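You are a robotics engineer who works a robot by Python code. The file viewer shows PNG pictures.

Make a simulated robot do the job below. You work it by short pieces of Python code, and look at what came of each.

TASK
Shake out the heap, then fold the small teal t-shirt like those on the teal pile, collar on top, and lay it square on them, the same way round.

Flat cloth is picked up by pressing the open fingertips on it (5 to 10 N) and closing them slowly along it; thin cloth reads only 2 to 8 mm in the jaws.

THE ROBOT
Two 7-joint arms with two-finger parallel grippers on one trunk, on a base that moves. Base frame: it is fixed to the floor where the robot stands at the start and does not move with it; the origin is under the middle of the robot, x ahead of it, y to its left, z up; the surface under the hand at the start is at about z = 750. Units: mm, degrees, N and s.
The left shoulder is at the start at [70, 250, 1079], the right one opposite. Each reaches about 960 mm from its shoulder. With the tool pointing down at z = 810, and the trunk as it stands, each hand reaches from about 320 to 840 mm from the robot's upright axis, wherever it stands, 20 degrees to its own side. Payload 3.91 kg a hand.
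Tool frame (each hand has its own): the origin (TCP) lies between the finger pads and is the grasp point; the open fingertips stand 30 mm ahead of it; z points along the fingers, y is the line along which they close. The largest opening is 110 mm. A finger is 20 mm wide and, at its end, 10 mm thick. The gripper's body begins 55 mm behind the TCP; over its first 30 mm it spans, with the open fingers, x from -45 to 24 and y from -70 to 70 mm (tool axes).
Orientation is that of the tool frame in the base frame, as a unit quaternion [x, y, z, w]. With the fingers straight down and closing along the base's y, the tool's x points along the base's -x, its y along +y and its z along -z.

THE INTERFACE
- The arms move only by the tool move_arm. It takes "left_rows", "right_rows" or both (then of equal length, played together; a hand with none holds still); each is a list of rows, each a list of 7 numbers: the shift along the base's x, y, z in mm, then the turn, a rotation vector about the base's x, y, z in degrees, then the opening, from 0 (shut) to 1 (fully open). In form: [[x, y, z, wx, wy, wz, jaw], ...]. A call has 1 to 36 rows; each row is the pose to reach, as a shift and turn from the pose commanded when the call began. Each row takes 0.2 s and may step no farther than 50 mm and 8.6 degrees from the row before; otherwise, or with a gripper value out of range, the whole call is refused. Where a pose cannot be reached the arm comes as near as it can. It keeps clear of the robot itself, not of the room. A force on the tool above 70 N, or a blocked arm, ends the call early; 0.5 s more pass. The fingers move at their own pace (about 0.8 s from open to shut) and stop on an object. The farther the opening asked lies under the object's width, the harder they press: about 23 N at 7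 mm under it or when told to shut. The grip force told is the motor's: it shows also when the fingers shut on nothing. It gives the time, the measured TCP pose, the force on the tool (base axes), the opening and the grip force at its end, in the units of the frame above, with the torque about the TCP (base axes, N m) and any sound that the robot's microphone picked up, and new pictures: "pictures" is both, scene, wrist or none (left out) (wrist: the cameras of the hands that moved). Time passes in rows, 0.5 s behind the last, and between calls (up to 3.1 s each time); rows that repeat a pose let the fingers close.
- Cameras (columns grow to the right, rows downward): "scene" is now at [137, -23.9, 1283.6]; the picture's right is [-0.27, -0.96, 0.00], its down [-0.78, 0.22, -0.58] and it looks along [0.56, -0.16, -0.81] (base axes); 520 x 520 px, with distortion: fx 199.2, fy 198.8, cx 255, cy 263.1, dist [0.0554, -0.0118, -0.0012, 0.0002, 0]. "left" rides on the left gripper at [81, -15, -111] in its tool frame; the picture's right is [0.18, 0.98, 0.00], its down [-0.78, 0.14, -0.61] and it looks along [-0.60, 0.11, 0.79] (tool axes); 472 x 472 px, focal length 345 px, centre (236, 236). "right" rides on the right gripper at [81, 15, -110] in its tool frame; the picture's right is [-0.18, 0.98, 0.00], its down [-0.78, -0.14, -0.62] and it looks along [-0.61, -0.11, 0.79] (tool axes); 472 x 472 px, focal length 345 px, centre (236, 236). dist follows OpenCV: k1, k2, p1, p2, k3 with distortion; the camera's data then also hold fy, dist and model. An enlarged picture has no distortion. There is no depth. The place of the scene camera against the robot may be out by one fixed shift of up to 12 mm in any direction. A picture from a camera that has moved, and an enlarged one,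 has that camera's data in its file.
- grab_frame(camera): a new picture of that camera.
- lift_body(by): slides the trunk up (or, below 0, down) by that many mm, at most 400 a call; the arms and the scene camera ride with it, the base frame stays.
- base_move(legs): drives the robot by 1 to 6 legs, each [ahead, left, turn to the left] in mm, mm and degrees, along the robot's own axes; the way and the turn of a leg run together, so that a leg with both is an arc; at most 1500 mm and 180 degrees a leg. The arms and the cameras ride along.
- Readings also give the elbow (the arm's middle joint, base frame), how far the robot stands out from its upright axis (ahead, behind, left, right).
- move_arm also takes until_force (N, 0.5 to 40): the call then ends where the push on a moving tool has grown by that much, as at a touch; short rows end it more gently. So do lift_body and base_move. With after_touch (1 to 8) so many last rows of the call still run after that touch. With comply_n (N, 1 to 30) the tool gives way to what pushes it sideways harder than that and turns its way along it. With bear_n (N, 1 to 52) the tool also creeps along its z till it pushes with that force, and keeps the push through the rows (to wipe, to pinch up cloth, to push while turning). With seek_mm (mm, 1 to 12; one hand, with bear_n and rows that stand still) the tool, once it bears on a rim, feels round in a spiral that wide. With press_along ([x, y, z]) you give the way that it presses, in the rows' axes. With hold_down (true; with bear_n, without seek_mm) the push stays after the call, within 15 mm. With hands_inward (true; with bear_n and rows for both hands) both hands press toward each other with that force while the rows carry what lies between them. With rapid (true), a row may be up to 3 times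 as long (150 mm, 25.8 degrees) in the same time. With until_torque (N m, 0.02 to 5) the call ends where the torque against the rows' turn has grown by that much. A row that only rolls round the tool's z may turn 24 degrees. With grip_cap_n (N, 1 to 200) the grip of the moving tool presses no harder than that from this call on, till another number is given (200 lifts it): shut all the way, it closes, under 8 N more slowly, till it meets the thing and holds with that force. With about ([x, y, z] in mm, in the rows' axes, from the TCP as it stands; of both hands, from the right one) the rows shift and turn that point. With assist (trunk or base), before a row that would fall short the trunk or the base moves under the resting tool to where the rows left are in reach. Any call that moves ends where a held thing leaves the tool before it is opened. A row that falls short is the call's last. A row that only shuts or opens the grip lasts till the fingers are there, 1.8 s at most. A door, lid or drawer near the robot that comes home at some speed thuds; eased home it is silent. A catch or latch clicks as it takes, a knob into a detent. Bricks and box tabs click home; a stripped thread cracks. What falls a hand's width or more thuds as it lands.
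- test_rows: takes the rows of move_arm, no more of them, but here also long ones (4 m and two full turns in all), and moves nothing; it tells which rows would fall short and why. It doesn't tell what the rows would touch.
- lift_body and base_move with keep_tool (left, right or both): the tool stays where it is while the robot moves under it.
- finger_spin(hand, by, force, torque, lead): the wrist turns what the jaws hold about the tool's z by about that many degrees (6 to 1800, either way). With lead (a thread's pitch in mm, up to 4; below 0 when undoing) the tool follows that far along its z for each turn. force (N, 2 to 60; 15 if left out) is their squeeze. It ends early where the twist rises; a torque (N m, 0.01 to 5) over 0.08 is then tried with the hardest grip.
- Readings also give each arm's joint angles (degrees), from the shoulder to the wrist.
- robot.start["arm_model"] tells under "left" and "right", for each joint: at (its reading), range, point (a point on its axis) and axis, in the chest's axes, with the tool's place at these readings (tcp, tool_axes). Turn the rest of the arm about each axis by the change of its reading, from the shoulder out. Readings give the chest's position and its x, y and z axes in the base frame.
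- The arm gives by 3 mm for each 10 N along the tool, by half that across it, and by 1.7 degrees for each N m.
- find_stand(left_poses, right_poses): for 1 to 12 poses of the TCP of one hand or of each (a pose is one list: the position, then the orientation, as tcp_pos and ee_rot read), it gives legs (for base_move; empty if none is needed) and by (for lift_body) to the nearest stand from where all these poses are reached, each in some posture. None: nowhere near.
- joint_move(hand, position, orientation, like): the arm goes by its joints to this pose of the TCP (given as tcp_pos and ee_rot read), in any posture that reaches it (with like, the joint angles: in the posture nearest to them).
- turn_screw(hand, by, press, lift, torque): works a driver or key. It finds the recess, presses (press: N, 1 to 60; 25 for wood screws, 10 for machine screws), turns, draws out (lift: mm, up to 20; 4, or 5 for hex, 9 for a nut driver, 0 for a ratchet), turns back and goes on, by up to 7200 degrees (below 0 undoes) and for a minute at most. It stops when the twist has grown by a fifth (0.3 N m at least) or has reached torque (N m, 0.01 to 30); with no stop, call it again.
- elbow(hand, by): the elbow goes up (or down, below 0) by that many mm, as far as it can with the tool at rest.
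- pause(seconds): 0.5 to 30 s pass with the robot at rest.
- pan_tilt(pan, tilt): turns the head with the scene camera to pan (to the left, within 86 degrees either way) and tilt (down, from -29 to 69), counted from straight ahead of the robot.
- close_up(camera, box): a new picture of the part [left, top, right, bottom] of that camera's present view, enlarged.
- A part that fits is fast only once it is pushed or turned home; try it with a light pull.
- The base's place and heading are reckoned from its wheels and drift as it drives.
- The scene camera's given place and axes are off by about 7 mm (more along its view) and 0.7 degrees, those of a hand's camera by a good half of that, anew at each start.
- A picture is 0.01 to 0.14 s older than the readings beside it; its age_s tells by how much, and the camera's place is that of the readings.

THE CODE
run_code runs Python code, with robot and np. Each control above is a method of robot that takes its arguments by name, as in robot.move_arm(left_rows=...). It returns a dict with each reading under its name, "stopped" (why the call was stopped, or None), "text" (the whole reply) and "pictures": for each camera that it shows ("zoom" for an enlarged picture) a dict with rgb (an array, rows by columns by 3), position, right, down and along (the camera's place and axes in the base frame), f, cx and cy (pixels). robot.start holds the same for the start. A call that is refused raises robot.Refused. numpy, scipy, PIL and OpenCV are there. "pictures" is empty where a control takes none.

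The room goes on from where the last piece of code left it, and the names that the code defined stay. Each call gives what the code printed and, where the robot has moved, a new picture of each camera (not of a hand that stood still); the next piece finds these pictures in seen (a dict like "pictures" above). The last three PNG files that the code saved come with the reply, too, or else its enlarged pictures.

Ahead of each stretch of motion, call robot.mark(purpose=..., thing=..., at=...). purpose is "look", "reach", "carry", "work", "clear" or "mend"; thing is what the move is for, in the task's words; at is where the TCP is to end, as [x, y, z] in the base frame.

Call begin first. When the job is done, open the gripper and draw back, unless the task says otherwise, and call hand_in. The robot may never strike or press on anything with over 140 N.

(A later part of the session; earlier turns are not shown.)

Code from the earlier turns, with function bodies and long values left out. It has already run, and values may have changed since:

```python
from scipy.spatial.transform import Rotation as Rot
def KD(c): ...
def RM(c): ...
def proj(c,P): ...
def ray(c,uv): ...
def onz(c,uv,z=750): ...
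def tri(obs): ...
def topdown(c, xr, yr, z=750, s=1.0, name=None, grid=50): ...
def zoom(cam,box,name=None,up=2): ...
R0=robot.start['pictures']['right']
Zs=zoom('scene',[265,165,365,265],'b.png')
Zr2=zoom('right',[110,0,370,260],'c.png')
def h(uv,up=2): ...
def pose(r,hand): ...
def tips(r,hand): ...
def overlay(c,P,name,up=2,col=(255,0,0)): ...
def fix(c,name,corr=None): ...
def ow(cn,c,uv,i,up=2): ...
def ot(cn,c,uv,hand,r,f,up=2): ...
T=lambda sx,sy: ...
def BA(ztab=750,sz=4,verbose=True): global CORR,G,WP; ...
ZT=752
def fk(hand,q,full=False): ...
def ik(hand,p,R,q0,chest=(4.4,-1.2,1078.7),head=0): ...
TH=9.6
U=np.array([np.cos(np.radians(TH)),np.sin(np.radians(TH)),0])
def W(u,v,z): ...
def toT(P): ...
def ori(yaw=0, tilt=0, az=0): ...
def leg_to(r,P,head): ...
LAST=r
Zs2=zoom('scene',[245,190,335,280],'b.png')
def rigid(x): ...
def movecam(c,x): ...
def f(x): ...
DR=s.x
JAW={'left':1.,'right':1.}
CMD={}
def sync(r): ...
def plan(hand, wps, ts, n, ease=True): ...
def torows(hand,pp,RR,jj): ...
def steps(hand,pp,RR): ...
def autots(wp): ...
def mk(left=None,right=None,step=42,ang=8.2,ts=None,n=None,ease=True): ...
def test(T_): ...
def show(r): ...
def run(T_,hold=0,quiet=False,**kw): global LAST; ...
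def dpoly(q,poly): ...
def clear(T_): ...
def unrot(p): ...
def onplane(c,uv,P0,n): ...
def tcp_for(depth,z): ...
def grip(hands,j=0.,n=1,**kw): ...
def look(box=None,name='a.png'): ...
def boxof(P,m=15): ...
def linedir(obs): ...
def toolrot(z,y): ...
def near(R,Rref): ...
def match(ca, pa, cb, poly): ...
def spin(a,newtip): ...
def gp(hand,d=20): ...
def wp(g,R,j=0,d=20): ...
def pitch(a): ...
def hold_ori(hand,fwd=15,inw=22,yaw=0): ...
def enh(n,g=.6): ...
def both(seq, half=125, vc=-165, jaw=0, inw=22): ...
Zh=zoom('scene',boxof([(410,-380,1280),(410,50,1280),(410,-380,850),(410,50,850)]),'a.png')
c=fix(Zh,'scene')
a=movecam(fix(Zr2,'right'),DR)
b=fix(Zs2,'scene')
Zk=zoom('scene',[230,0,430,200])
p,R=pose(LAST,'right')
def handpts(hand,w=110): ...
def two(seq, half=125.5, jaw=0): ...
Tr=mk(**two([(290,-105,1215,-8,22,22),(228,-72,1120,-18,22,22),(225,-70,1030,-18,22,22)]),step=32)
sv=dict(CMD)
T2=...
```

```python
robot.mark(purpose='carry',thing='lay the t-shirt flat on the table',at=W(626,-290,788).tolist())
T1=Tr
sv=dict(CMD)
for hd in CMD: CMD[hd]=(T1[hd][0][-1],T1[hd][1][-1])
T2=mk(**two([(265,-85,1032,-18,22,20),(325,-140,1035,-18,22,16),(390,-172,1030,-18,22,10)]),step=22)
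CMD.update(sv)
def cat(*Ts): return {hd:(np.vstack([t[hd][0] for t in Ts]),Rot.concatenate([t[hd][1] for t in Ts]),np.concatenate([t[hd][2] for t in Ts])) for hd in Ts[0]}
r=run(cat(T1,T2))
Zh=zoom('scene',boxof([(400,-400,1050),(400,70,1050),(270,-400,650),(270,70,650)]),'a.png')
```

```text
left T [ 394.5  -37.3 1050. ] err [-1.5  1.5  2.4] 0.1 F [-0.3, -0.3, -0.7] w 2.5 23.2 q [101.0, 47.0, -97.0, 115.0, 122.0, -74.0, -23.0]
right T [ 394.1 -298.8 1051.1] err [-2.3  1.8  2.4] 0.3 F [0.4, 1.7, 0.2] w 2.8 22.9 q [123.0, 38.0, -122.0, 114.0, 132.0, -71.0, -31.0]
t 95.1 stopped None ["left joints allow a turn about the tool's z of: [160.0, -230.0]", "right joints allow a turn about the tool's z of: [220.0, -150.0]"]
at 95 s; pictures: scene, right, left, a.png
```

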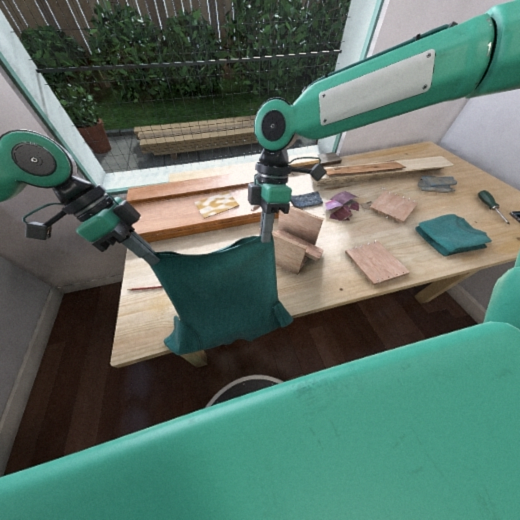

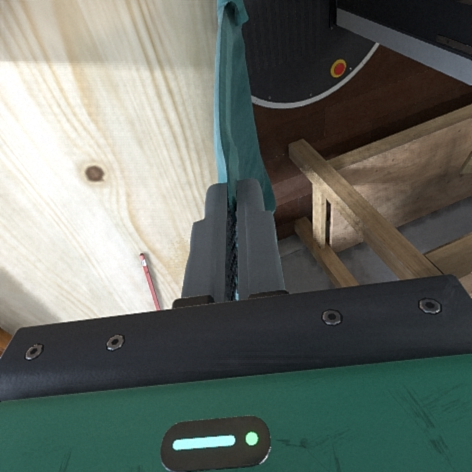

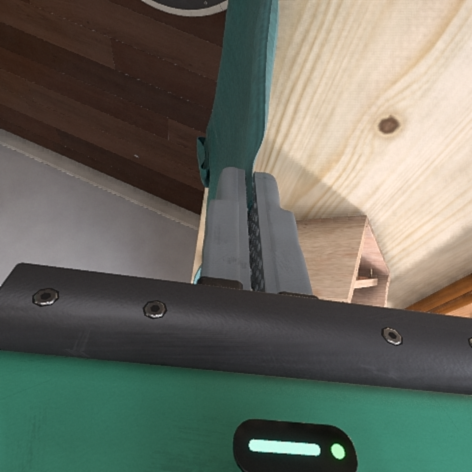

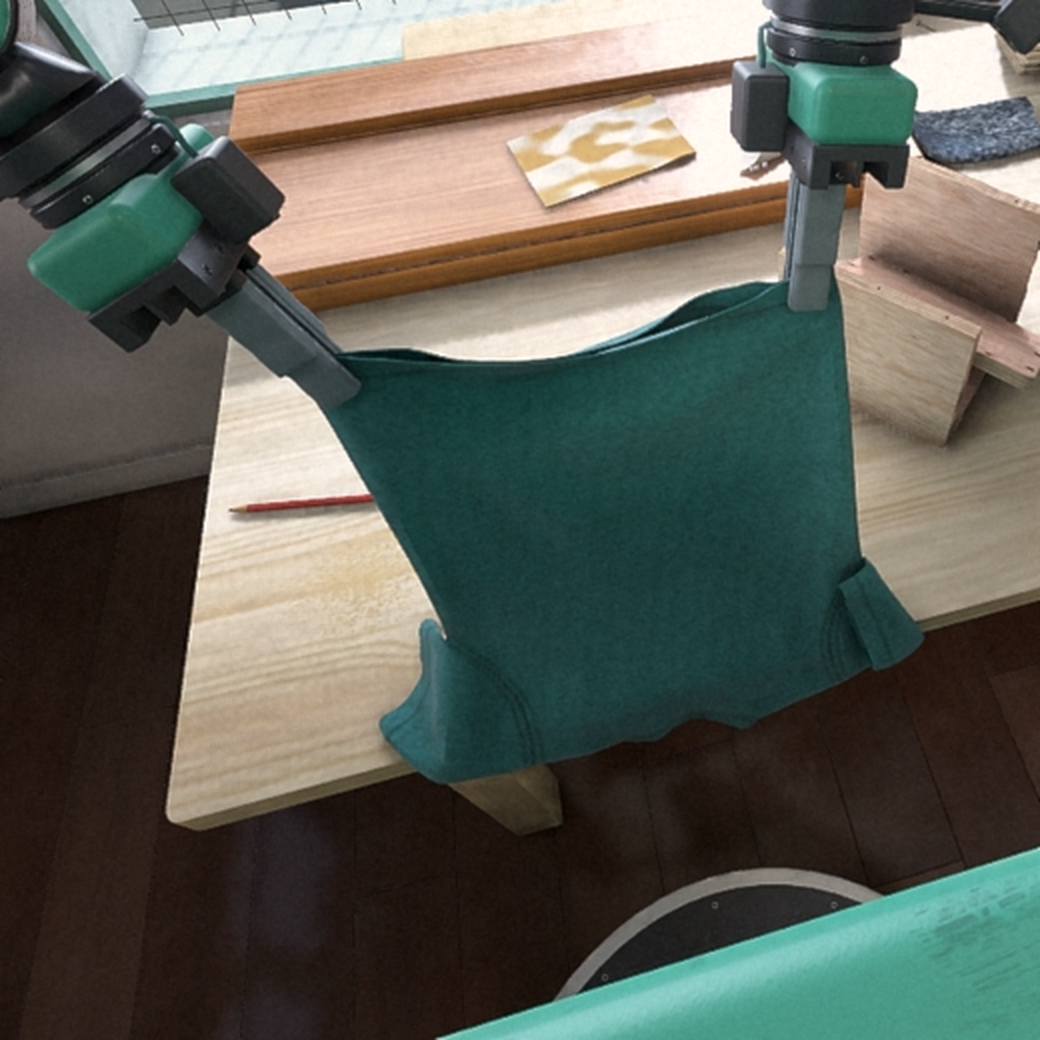

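```python
T2=mk(**two([(460,-178,1005,-18,20,2),(530,-172,935,-20,16,-5),(575,-165,868,-20,13,-8)]),step=26);clear(T2)
r=run(T2)
Zh=zoom('scene',boxof([(600,-400,870),(600,70,870),(240,-400,740),(240,70,740)]),'a.png')
def tmap(c,name,ur=(200,760),vr=(-450,120),z=None,s=1.8,grid=50):
    c=movecam(fix(c,'scene') if 'fixed' not in c else c,[0,0,-TH]);return topdown(c,ur,vr,z=z or ZT+3,s=s,name=name,grid=grid)
tmap(Zh,'b.png');
```

```text
left stand clearance 270 body lowest z 907 boards 115
right stand clearance 22 body lowest z 910 boards 117
hand to hand 165
left T [580.2 -33.6 888.1] err [-1.7  1.1  1.8] 0.2 F [-0.4, -0.4, -0.3] w 2.5 22.7 q [88.0, 26.0, -104.0, 70.0, 116.0, -81.0, -48.0]
right T [ 579.2 -285.9  888.6] err [-2.8  1.4  2. ] 0.4 F [1.0, 1.1, 0.0] w 2.8 23.1 q [97.0, 15.0, -122.0, 67.0, 118.0, -85.0, -48.0]
t 98.6 stopped None ["left joints allow a turn about the tool's z of: [120.0, -240.0]", "right joints allow a turn about the tool's z of: [230.0, -120.0]"]
at 99 s; pictures: scene, right, left, a.png, b.png
```

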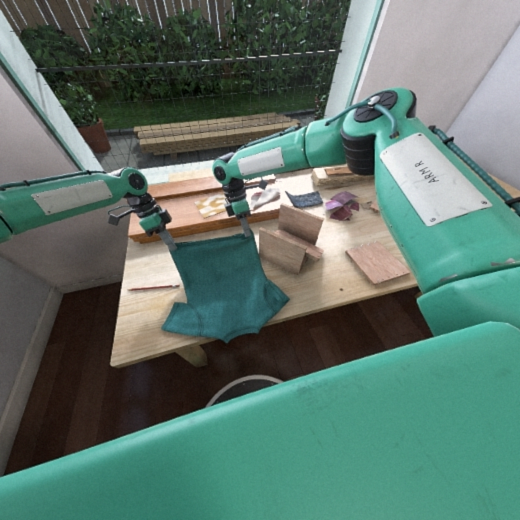

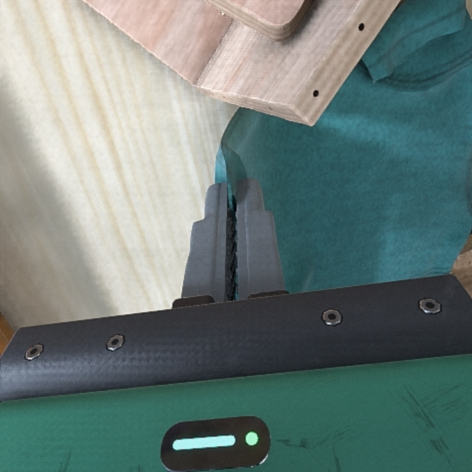

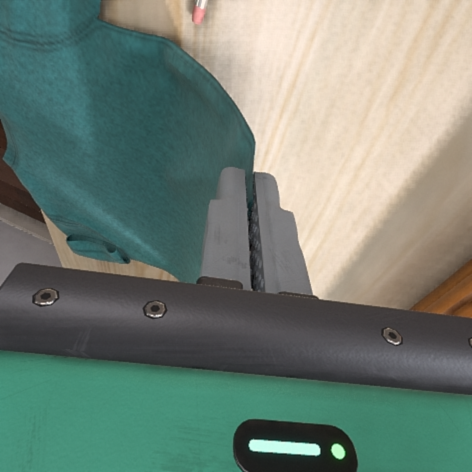

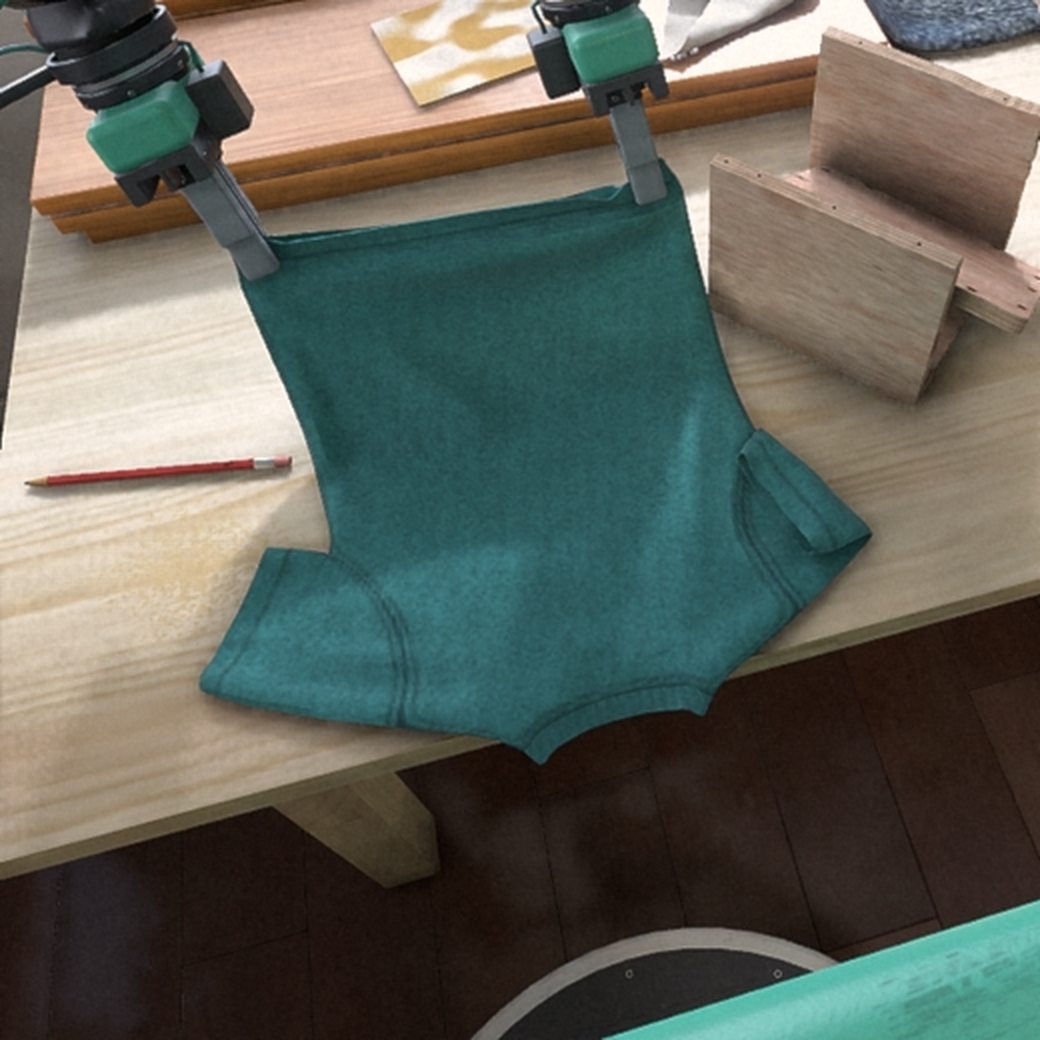

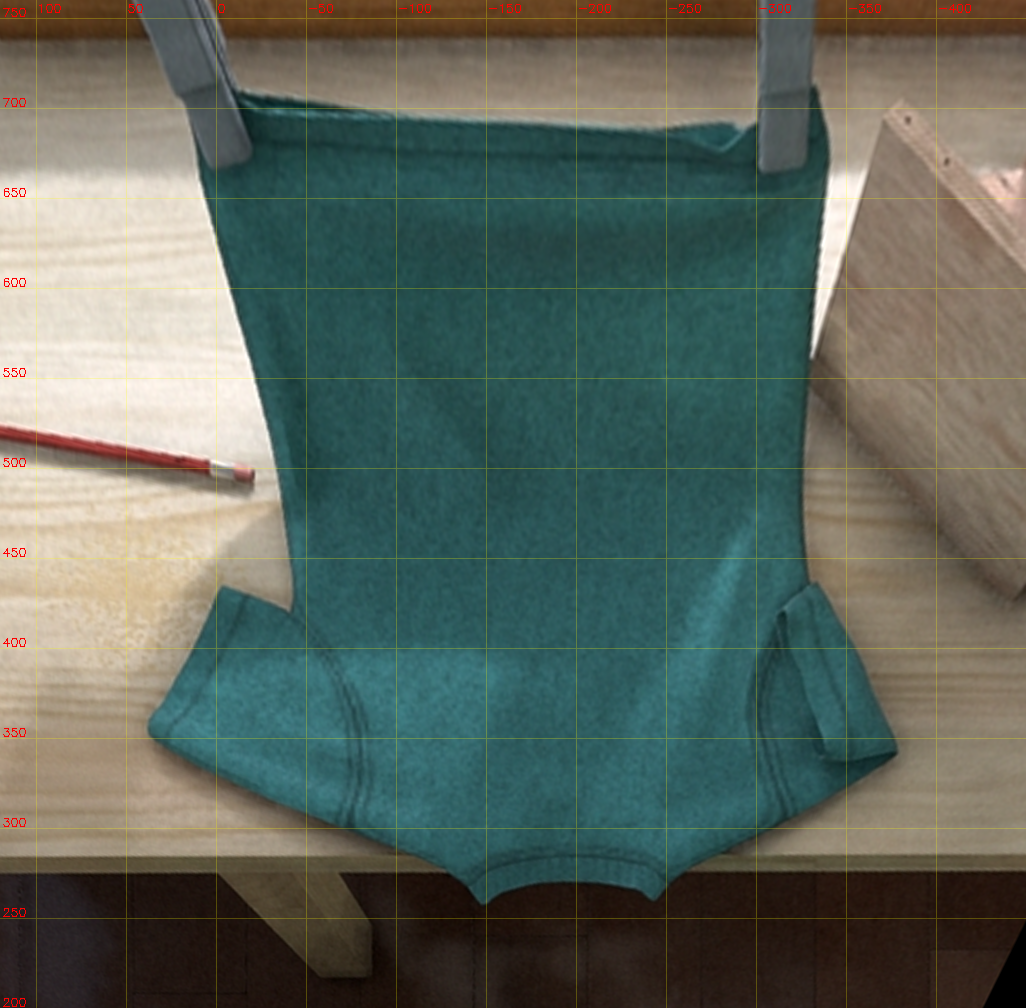

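```python
def hem_wp(u,vc,z,f,a,b,sk,jaw=0):
    return wp([u-sk,vc+125.5,z],hold_ori('left',f,a,3),jaw),wp([u+sk,vc-125.5,z],hold_ori('right',f,b,3),jaw)
ws=[hem_wp(612,-167,822,-17,12,-8,4),hem_wp(632,-170,785,-11,11,-8,6.5),hem_wp(636,-170,767,-9,10,-7,7)]
T2=mk(left=[w[0] for w in ws],right=[w[1] for w in ws],step=24);clear(T2);test(T2)
```

```text
left stand clearance 264 body lowest z 824 boards 28
right stand clearance 29 body lowest z 826 boards 16
hand to hand 162
7 rows: every row is in reach
at 99 s; pictures: scene
```

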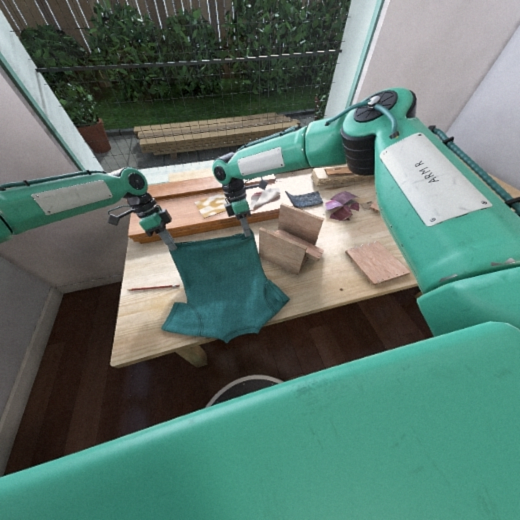

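```python
r=run(T2)
SB=[(700,-400,760),(700,70,760),(240,-400,750),(240,70,750)]
Zh=zoom('scene',boxof(SB,5));tmap(Zh,'b.png');
```

```text
left T [630.2 -40.2 788.8] err [-1.8  0.4  2.3] 0.3 F [-0.5, -0.4, 2.0] w 2.5 23.0 q [81.0, 19.0, -107.0, 59.0, 107.0, -68.0, -51.0]
right T [ 644.  -290.8  789. ] err [-2.3  1.8  2.4] 0.2 F [0.5, 0.4, 0.4] w 2.8 23.3 q [87.0, 9.0, -124.0, 52.0, 110.0, -73.0, -55.0]
t 100.9 stopped None ["left joints allow a turn about the tool's z of: [120.0, -230.0]", "right joints allow a turn about the tool's z of: [230.0, -110.0]"]
at 101 s; pictures: scene, right, left, b.png
```

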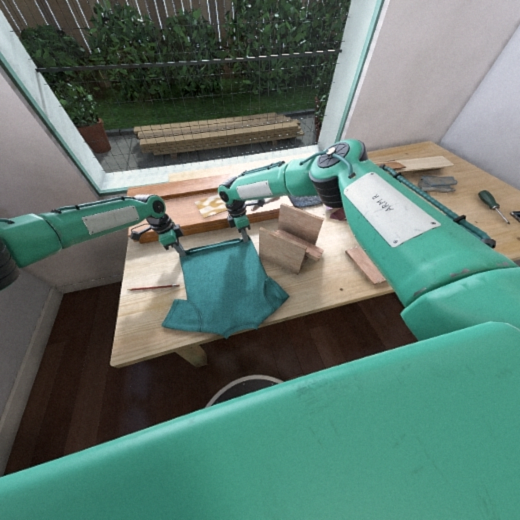

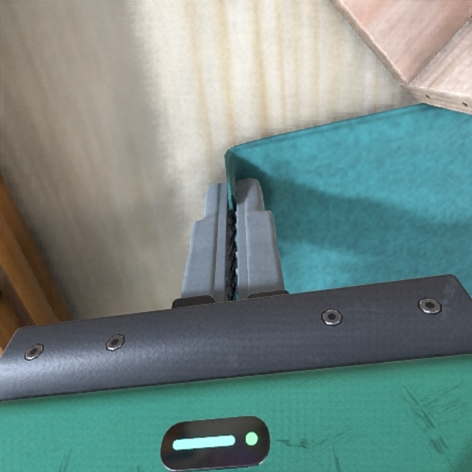

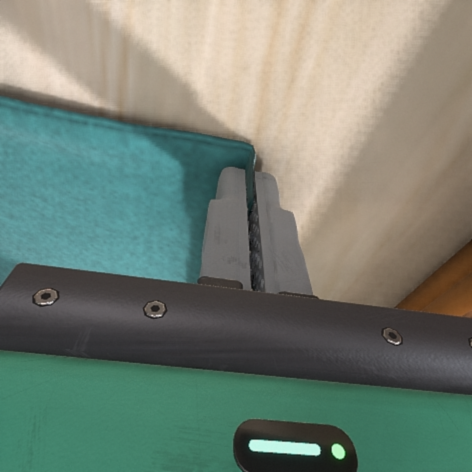

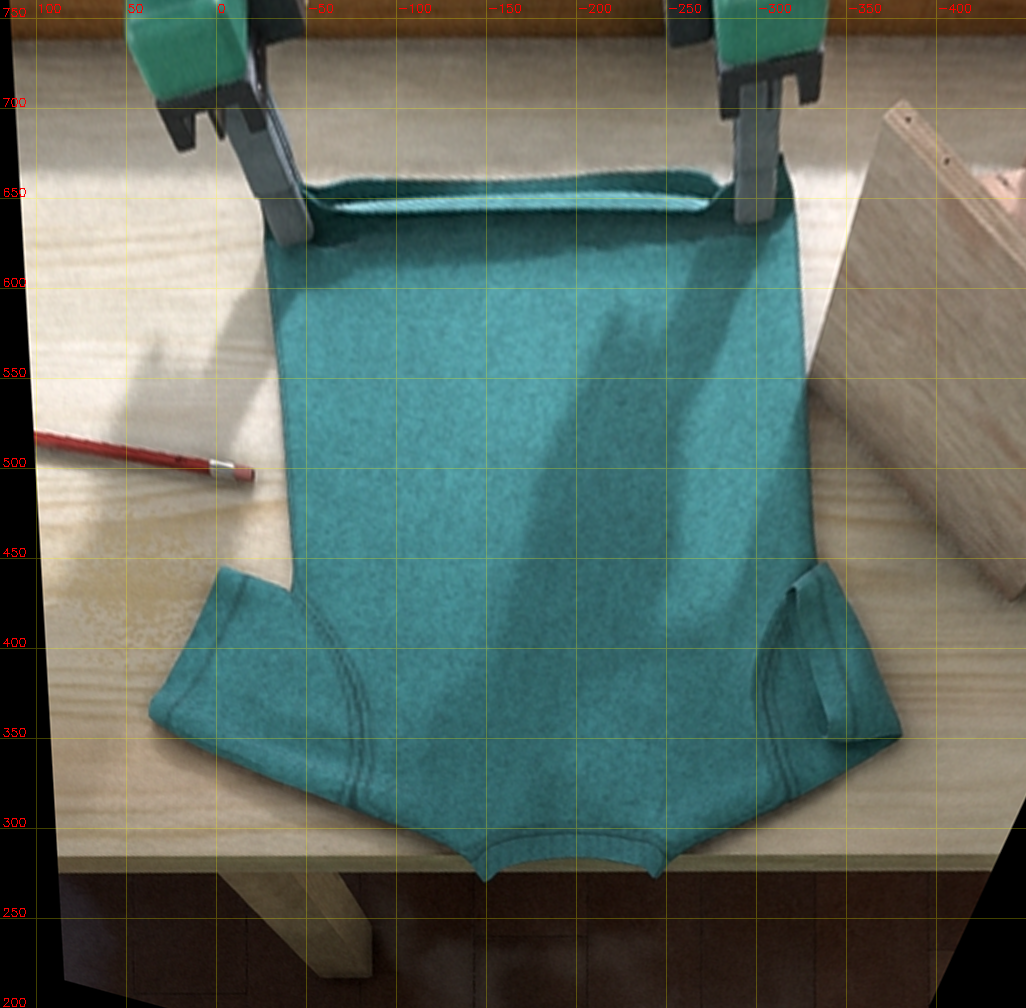

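```python
Zq=zoom('scene',boxof([(390,-345,760)],10),'a.png')
Zq2=zoom('scene',boxof([(400,10,760)],10),'b.png')
```

```text
at 101 s; pictures: a.png, b.png
```

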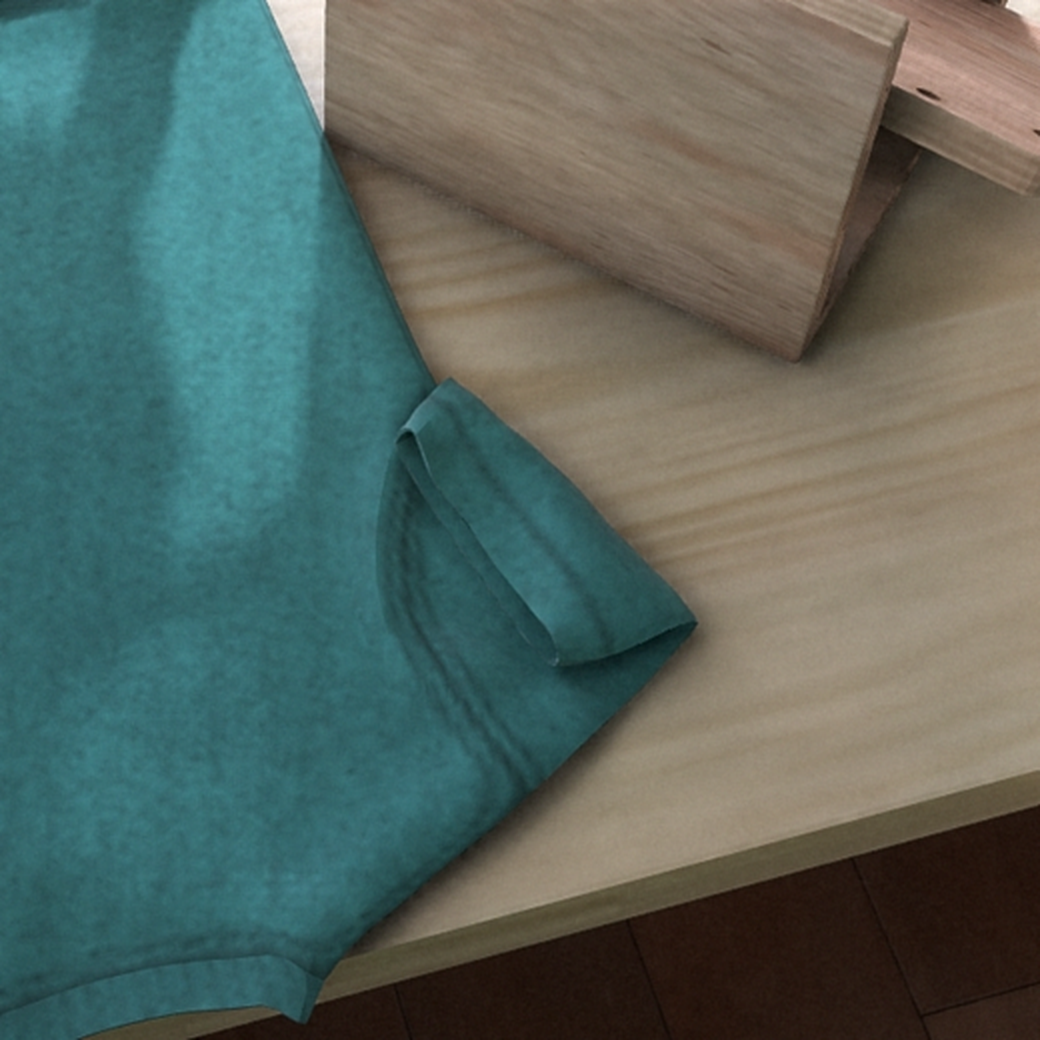

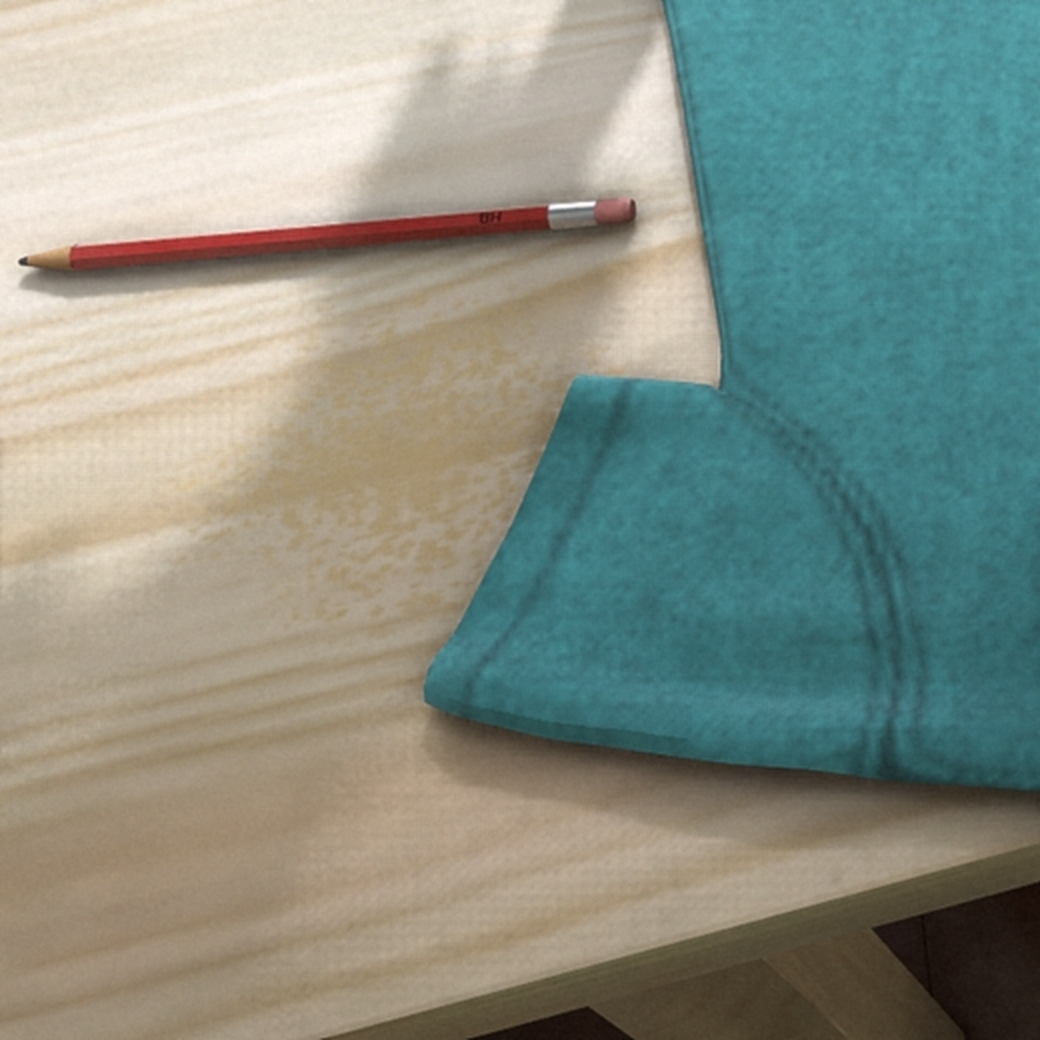

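```python
pl,Rl=CMD['left'];tl=toT(pl)
RK=ori(14,50,-76)
gK=np.array([368,-334,775.])
preK=gK-toT(RK.apply([0,0,1]))*75+[0,0,8]
Tr=mk(left=[(tl+[3,0,3],Rl,.2),(tl+[8,0,10],Rl,.42),(tl+[6,0,55],Rl,.42),((470,-160,880),ori(-25,25,-80),.32),(preK,RK,.27)],ts=[.07,.14,.26,.64,1],n=22,ease=False)
print(steps('left',*Tr['left'][:2]));test(Tr)
Tr['right']=tuple([np.array([CMD['right'][0]]*22),Rot.concatenate([CMD['right'][1]]*22),np.zeros(22)]);clear(Tr);del Tr['right']
```

```text
(np.float64(32.43911592413609), np.float64(7.378215264653186))
22 rows: every row is in reach
left stand clearance 130 body lowest z 811 boards 26
right stand clearance 29 body lowest z 826 boards 16
hand to hand 128
at 101 s; pictures: scene
```

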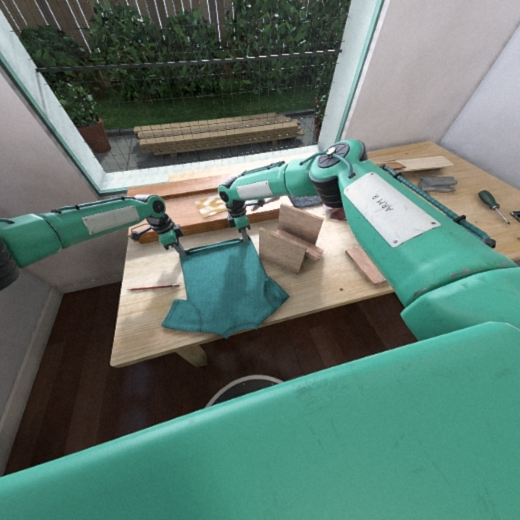

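```python
robot.mark(purpose='reach',thing='right sleeve of the t-shirt',at=W(*gK).tolist())
r=run(Tr)
Zh=zoom('scene',boxof(SB,5));tmap(Zh,'a.png')
Zl6=zoom('left',[130,60,350,280],'b.png')
Zq3=zoom('scene',boxof([(390,-345,760)],10),'c.png')
```

```text
left T [ 352.5 -276.8  833. ] err [-1.8  1.2  1.8] 0.4 F [-0.2, -0.2, -0.9] w 30.8 0.0 q [62.0, 23.0, -98.0, 116.0, 34.0, -39.0, 123.0]
right T [ 644.2 -291.1  788.8] err [-2.1  1.5  2.2] 0.1 F [0.6, 0.6, 0.4] w 2.8 22.6 q [87.0, 9.0, -124.0, 52.0, 110.0, -73.0, -55.0]
t 105.9 stopped None ["left joints allow a turn about the tool's z of: [360.0, -120.0]"]
at 106 s; pictures: scene, left, a.png, b.png, c.png
```

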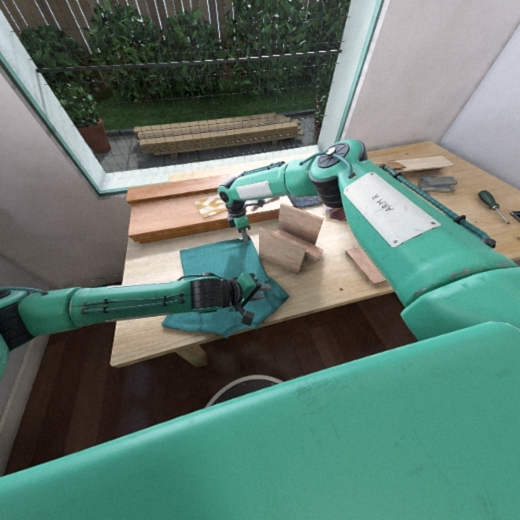

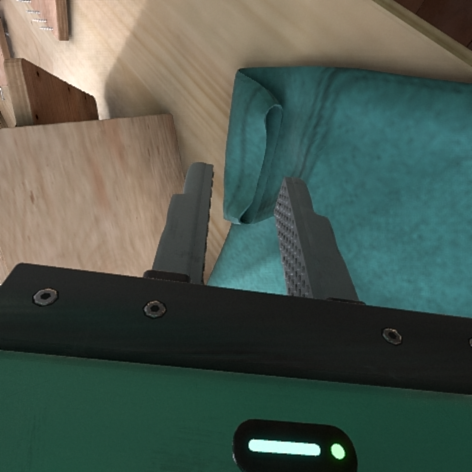

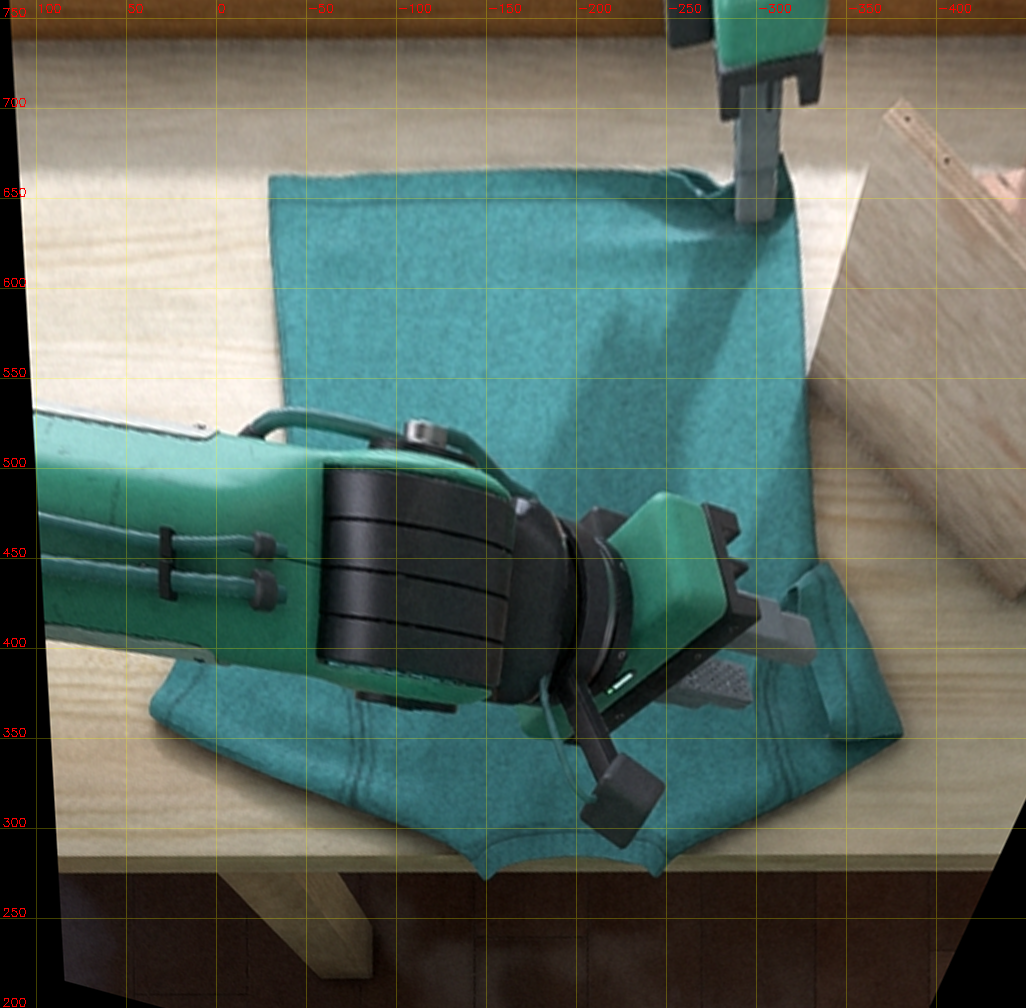

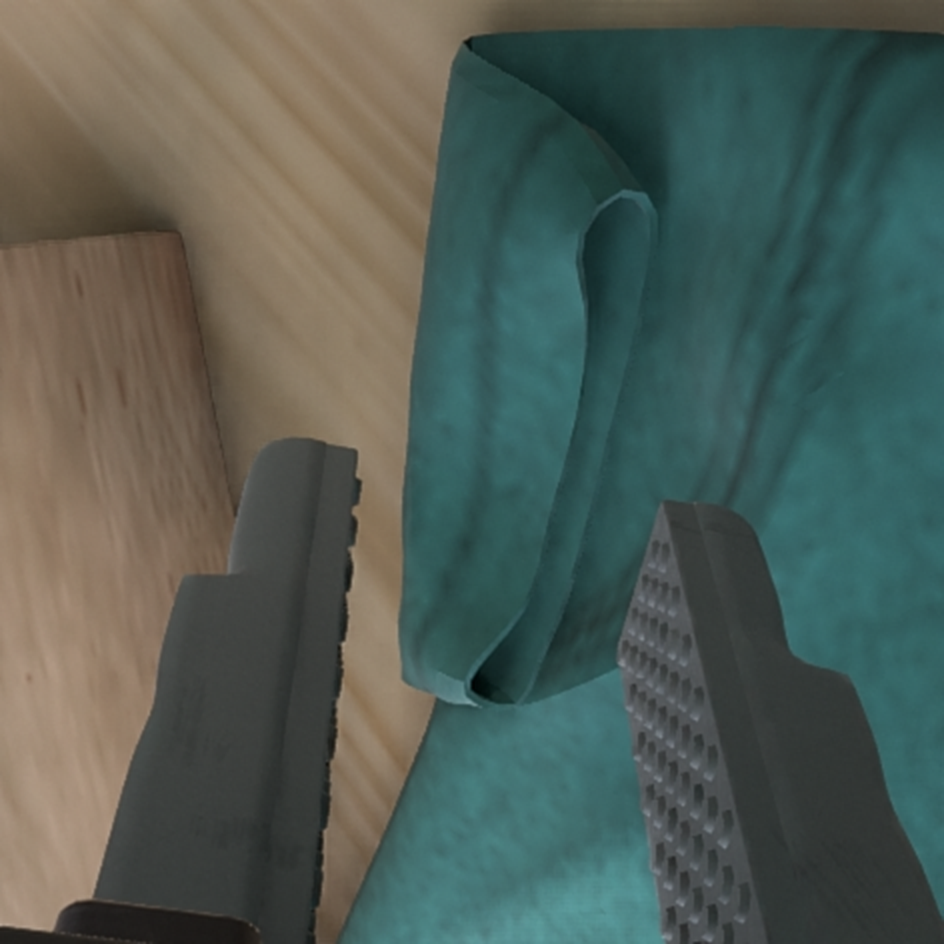

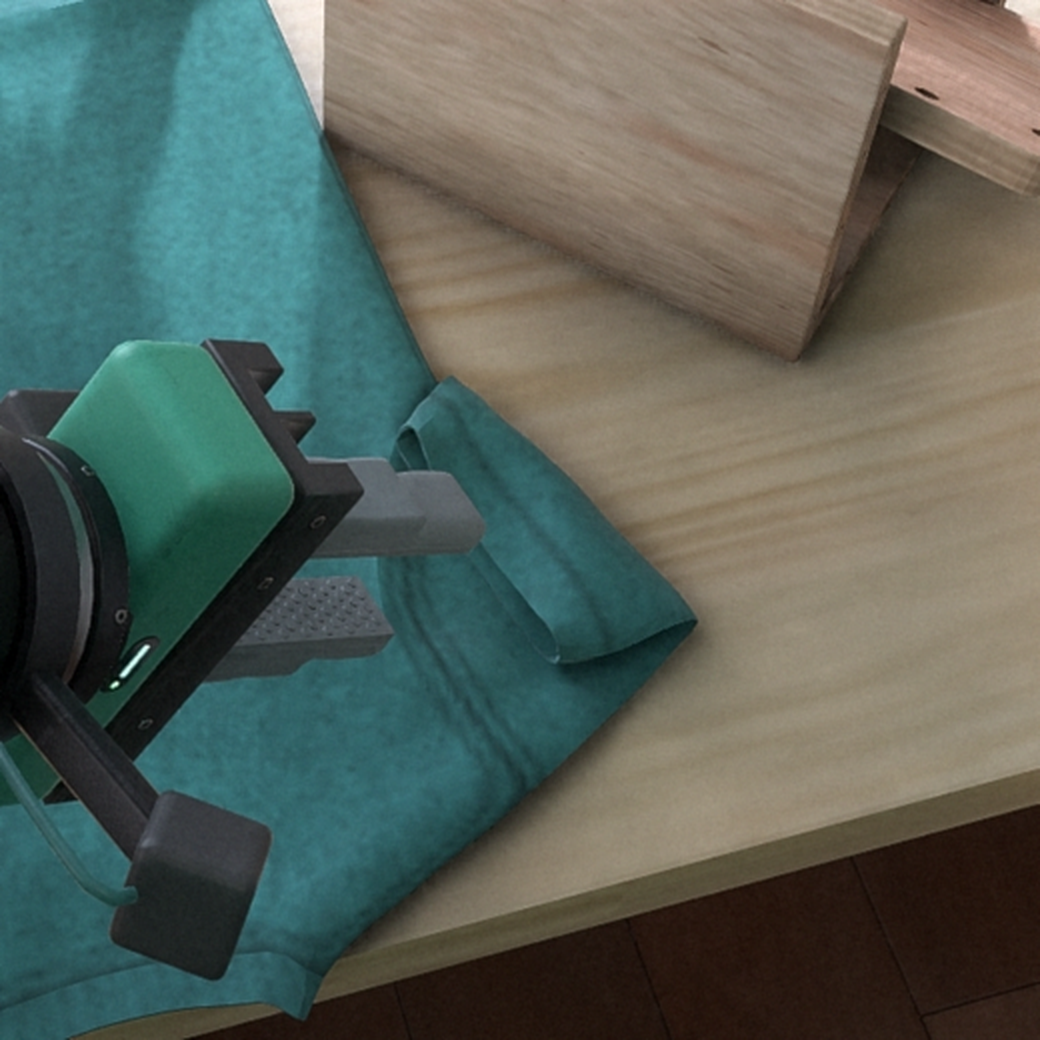

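```python
c1,c2=fix(Zq3,'scene'),fix(Zl6,'left')
for n,a,b in[('corner',(557,664),(630,190)),('fold tip',(696,622),(467,42)),('far corner',(403,429),(470,692)),('fold far',(448,378),(402,680)),('stand foot',(796,361),(180,234))]:
    p,res=tri([(c1,h(a)),(c2,h(b))]);print(n,toT(p),np.round(res,1))
top=[(556,660),(552,635),(530,605),(495,560),(460,520),(435,480),(420,440)];bot=[(552,662),(530,643),(518,628),(490,585),(465,545),(430,500),(400,450)]
for q in[(580,240),(586,320),(575,420),(545,540)]:
    P,e=match(c2,q,c1,top);print('top',toT(P),round(e,1))
for q in[(656,220),(640,310),(615,420),(585,540)]:
    P,e=match(c2,q,c1,bot);print('bot',toT(P),round(e,1))
p,R=pose(LAST,'left');print(toT(p+R.apply([[10,15.9,30],[-10,15.9,30]])),proj(c1,p+R.apply([[10,15.9,30],[-10,15.9,30]]))*2,proj(c2,p+R.apply([[10,15.9,30],[-10,15.9,30]]))*2)
```

```text
corner [ 341.83 -336.24  769.55] [0.8 0.8]
fold tip [ 347.49 -379.77  761.24] [0.7 0.7]
far corner [ 421.37 -318.42  773.45] [2.4 2.4]
fold far [ 439.12 -336.78  767.39] [1.2 1.2]
stand foot [ 424.42 -443.    754.53] [1.1 1.1]
top [ 347.77 -336.18  774.75] 0.0
top [ 361.31 -336.17  766.05] 0.0
top [ 376.82 -332.8   762.47] 0.0
top [ 392.91 -325.42  766.22] 0.1
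bot [ 347.46 -337.47  759.7 ] 0.5
bot [ 357.08 -332.04  761.47] 0.0
bot [ 373.85 -328.68  759.4 ] 0.1
bot [ 394.68 -324.57  757.4 ] 0.0
[[ 345.98 -291.59  801.53]
 [ 365.36 -286.63  801.54]] [[400.34 638.61]
 [360.99 578.91]] [[662.13 503.11]
 [615.17 659.37]]
at 106 s; pictures: none, as the robot has not moved
```

```python
ZT=755
def tipwp(t,R,j): return wp(t,R,j,30)
RK=ori(12,3,-78)
tK=np.array([357,-346.,0])
BIAS={'left':np.array([-1.6,1.4,2.0]),'right':np.array([-2.0,1.8,2.2])}   # measured minus commanded, table axes
Tr=mk(left=[tipwp([356,-325,800],ori(13,22,-77),.265),tipwp(tK+[0,0,772]-BIAS['left'],RK,.265)]);test(Tr);clear(Tr)
```

```text
8 rows: every row is in reach
left stand clearance 44 body lowest z 817 boards 332
at 106 s; pictures: scene
```

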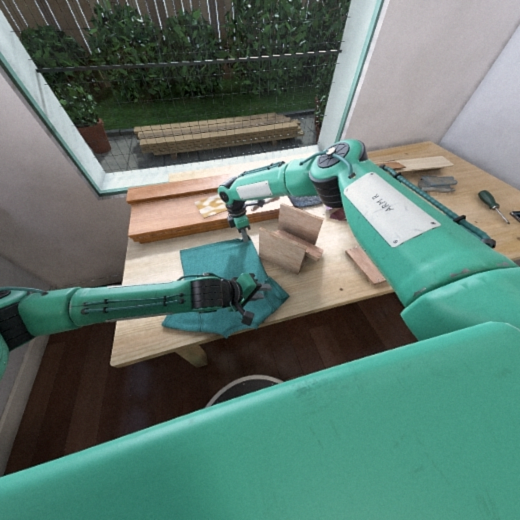

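```python
run(Tr,quiet=True)
def touch(hands,dz=16,n=6,f=2.0,**kw):
    T_={hd:(np.array([CMD[hd][0]-[0,0,dz*(i+1)/n] for i in range(n)]),Rot.concatenate([CMD[hd][1]]*n),np.full(n,JAW[hd])) for hd in hands}
    keep={hd:CMD[hd] for hd in hands};r=run(T_,until_force=f,**kw)
    for hd in hands:
        p,R=pose(r,hd);print(hd,'tip',toT(p+R.apply([0,0,30])))
        if r['stopped']: CMD[hd]=(p-W(*BIAS[hd]),keep[hd][1])
    return r
print(LAST['left_force']);r=touch(['left'],dz=15,n=6,f=1.8)
Zl6=zoom('left',[130,60,350,280],'b.png')
```

```text
[-0.2, 0.1, 0.3]
left T [ 357.2 -345.3  787. ] err [-1.1  0.4  2. ] 0.1 F [-0.3, 0.0, 1.2] w 27.5 0.0 q [76.0, -7.0, -106.0, 87.0, 75.0, -73.0, 110.0]
right T [ 644.4 -292.   788.4] err [-1.7  0.7  1.8] 0.1 F [0.6, 0.5, 0.7] w 2.8 23.1 q [87.0, 9.0, -124.0, 52.0, 110.0, -73.0, -55.0]
t 109.8 stopped None ["left joints allow a turn about the tool's z of: [280.0, -90.0]"]
left tip [ 357.49 -346.8   757.04]
at 110 s; pictures: scene, left, b.png
```

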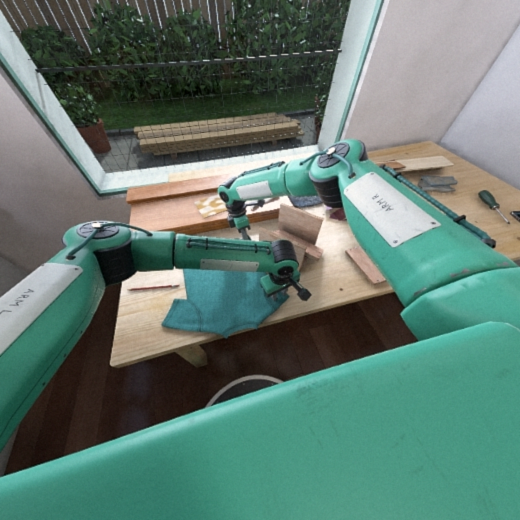

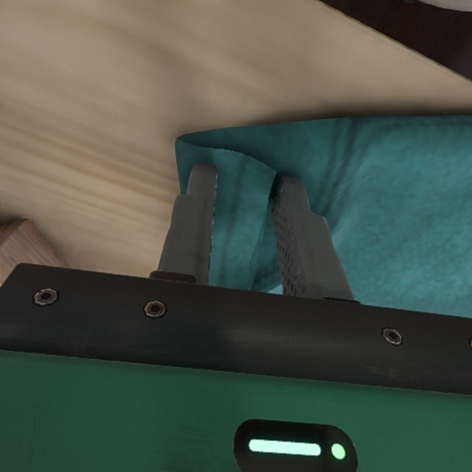

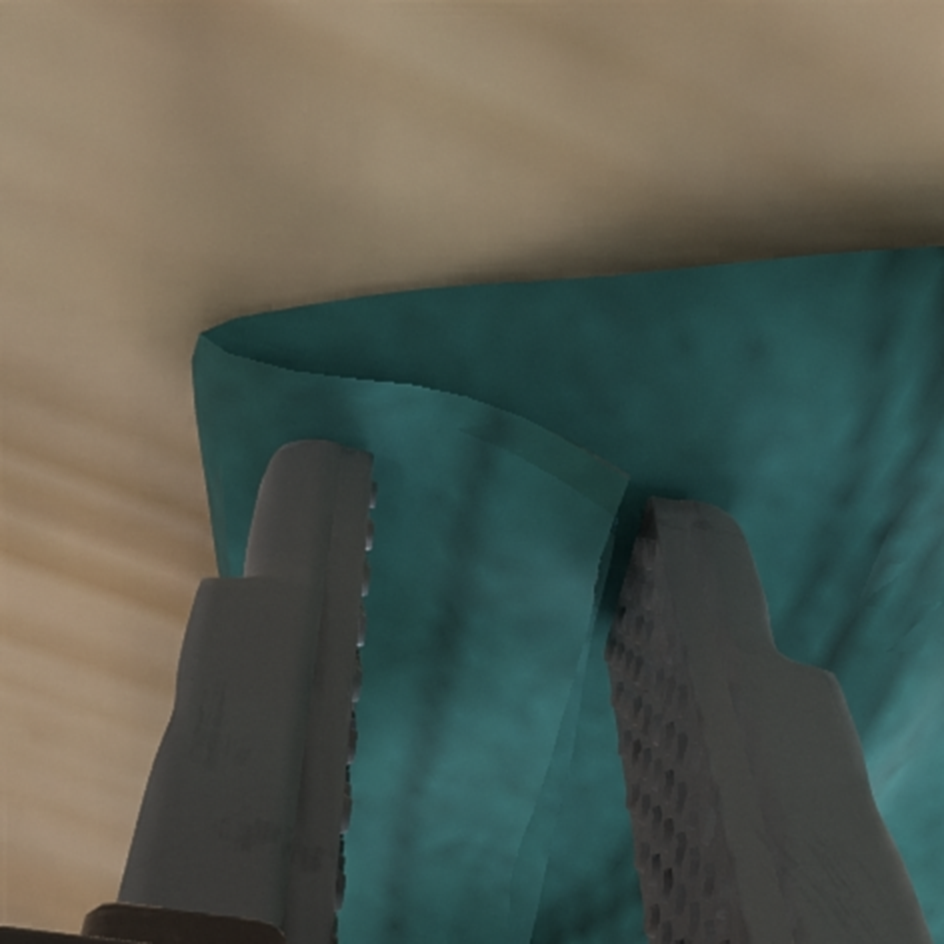

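```python
def pinch(spec,steps_=(.8,.6,.42,0,0),dz=0,**kw):
    # spec: hand -> table-frame unit direction toward the finger that stays put (or None)
    T_={}
    for hd,d in spec.items():
        p,R=CMD[hd];w0=LAST[hd+'_width'];js=np.array(steps_)*JAW[hd]
        mv=[(w0-max(w0*s,4))/2 for s in steps_]
        dd=np.zeros(3) if d is None else W(*d)
        T_[hd]=(np.array([p+dd*m+[0,0,dz] for m in mv]),Rot.concatenate([R]*len(mv)),js)
    return run(T_,**kw)
def az(a): return np.array([np.cos(np.radians(a)),np.sin(np.radians(a)),0])
r=pinch({'left':az(-78)*.85})
Zl6=zoom('left',[130,60,350,280],'b.png')
```

```text
left T [ 359.7 -354.8  787.2] err [-0.8  0.7  2.2] 0.4 F [-0.6, 0.3, 1.0] w 4.5 6.5 q [76.0, -9.0, -106.0, 85.0, 76.0, -72.0, 110.0]
right T [ 644.3 -291.9  788.3] err [-1.8  0.7  1.7] 0.1 F [0.6, 0.4, 0.3] w 2.8 22.7 q [87.0, 9.0, -124.0, 52.0, 110.0, -73.0, -55.0]
t 110.9 stopped None ["left joints allow a turn about the tool's z of: [280.0, -80.0]"]
at 111 s; pictures: scene, left, b.png
```

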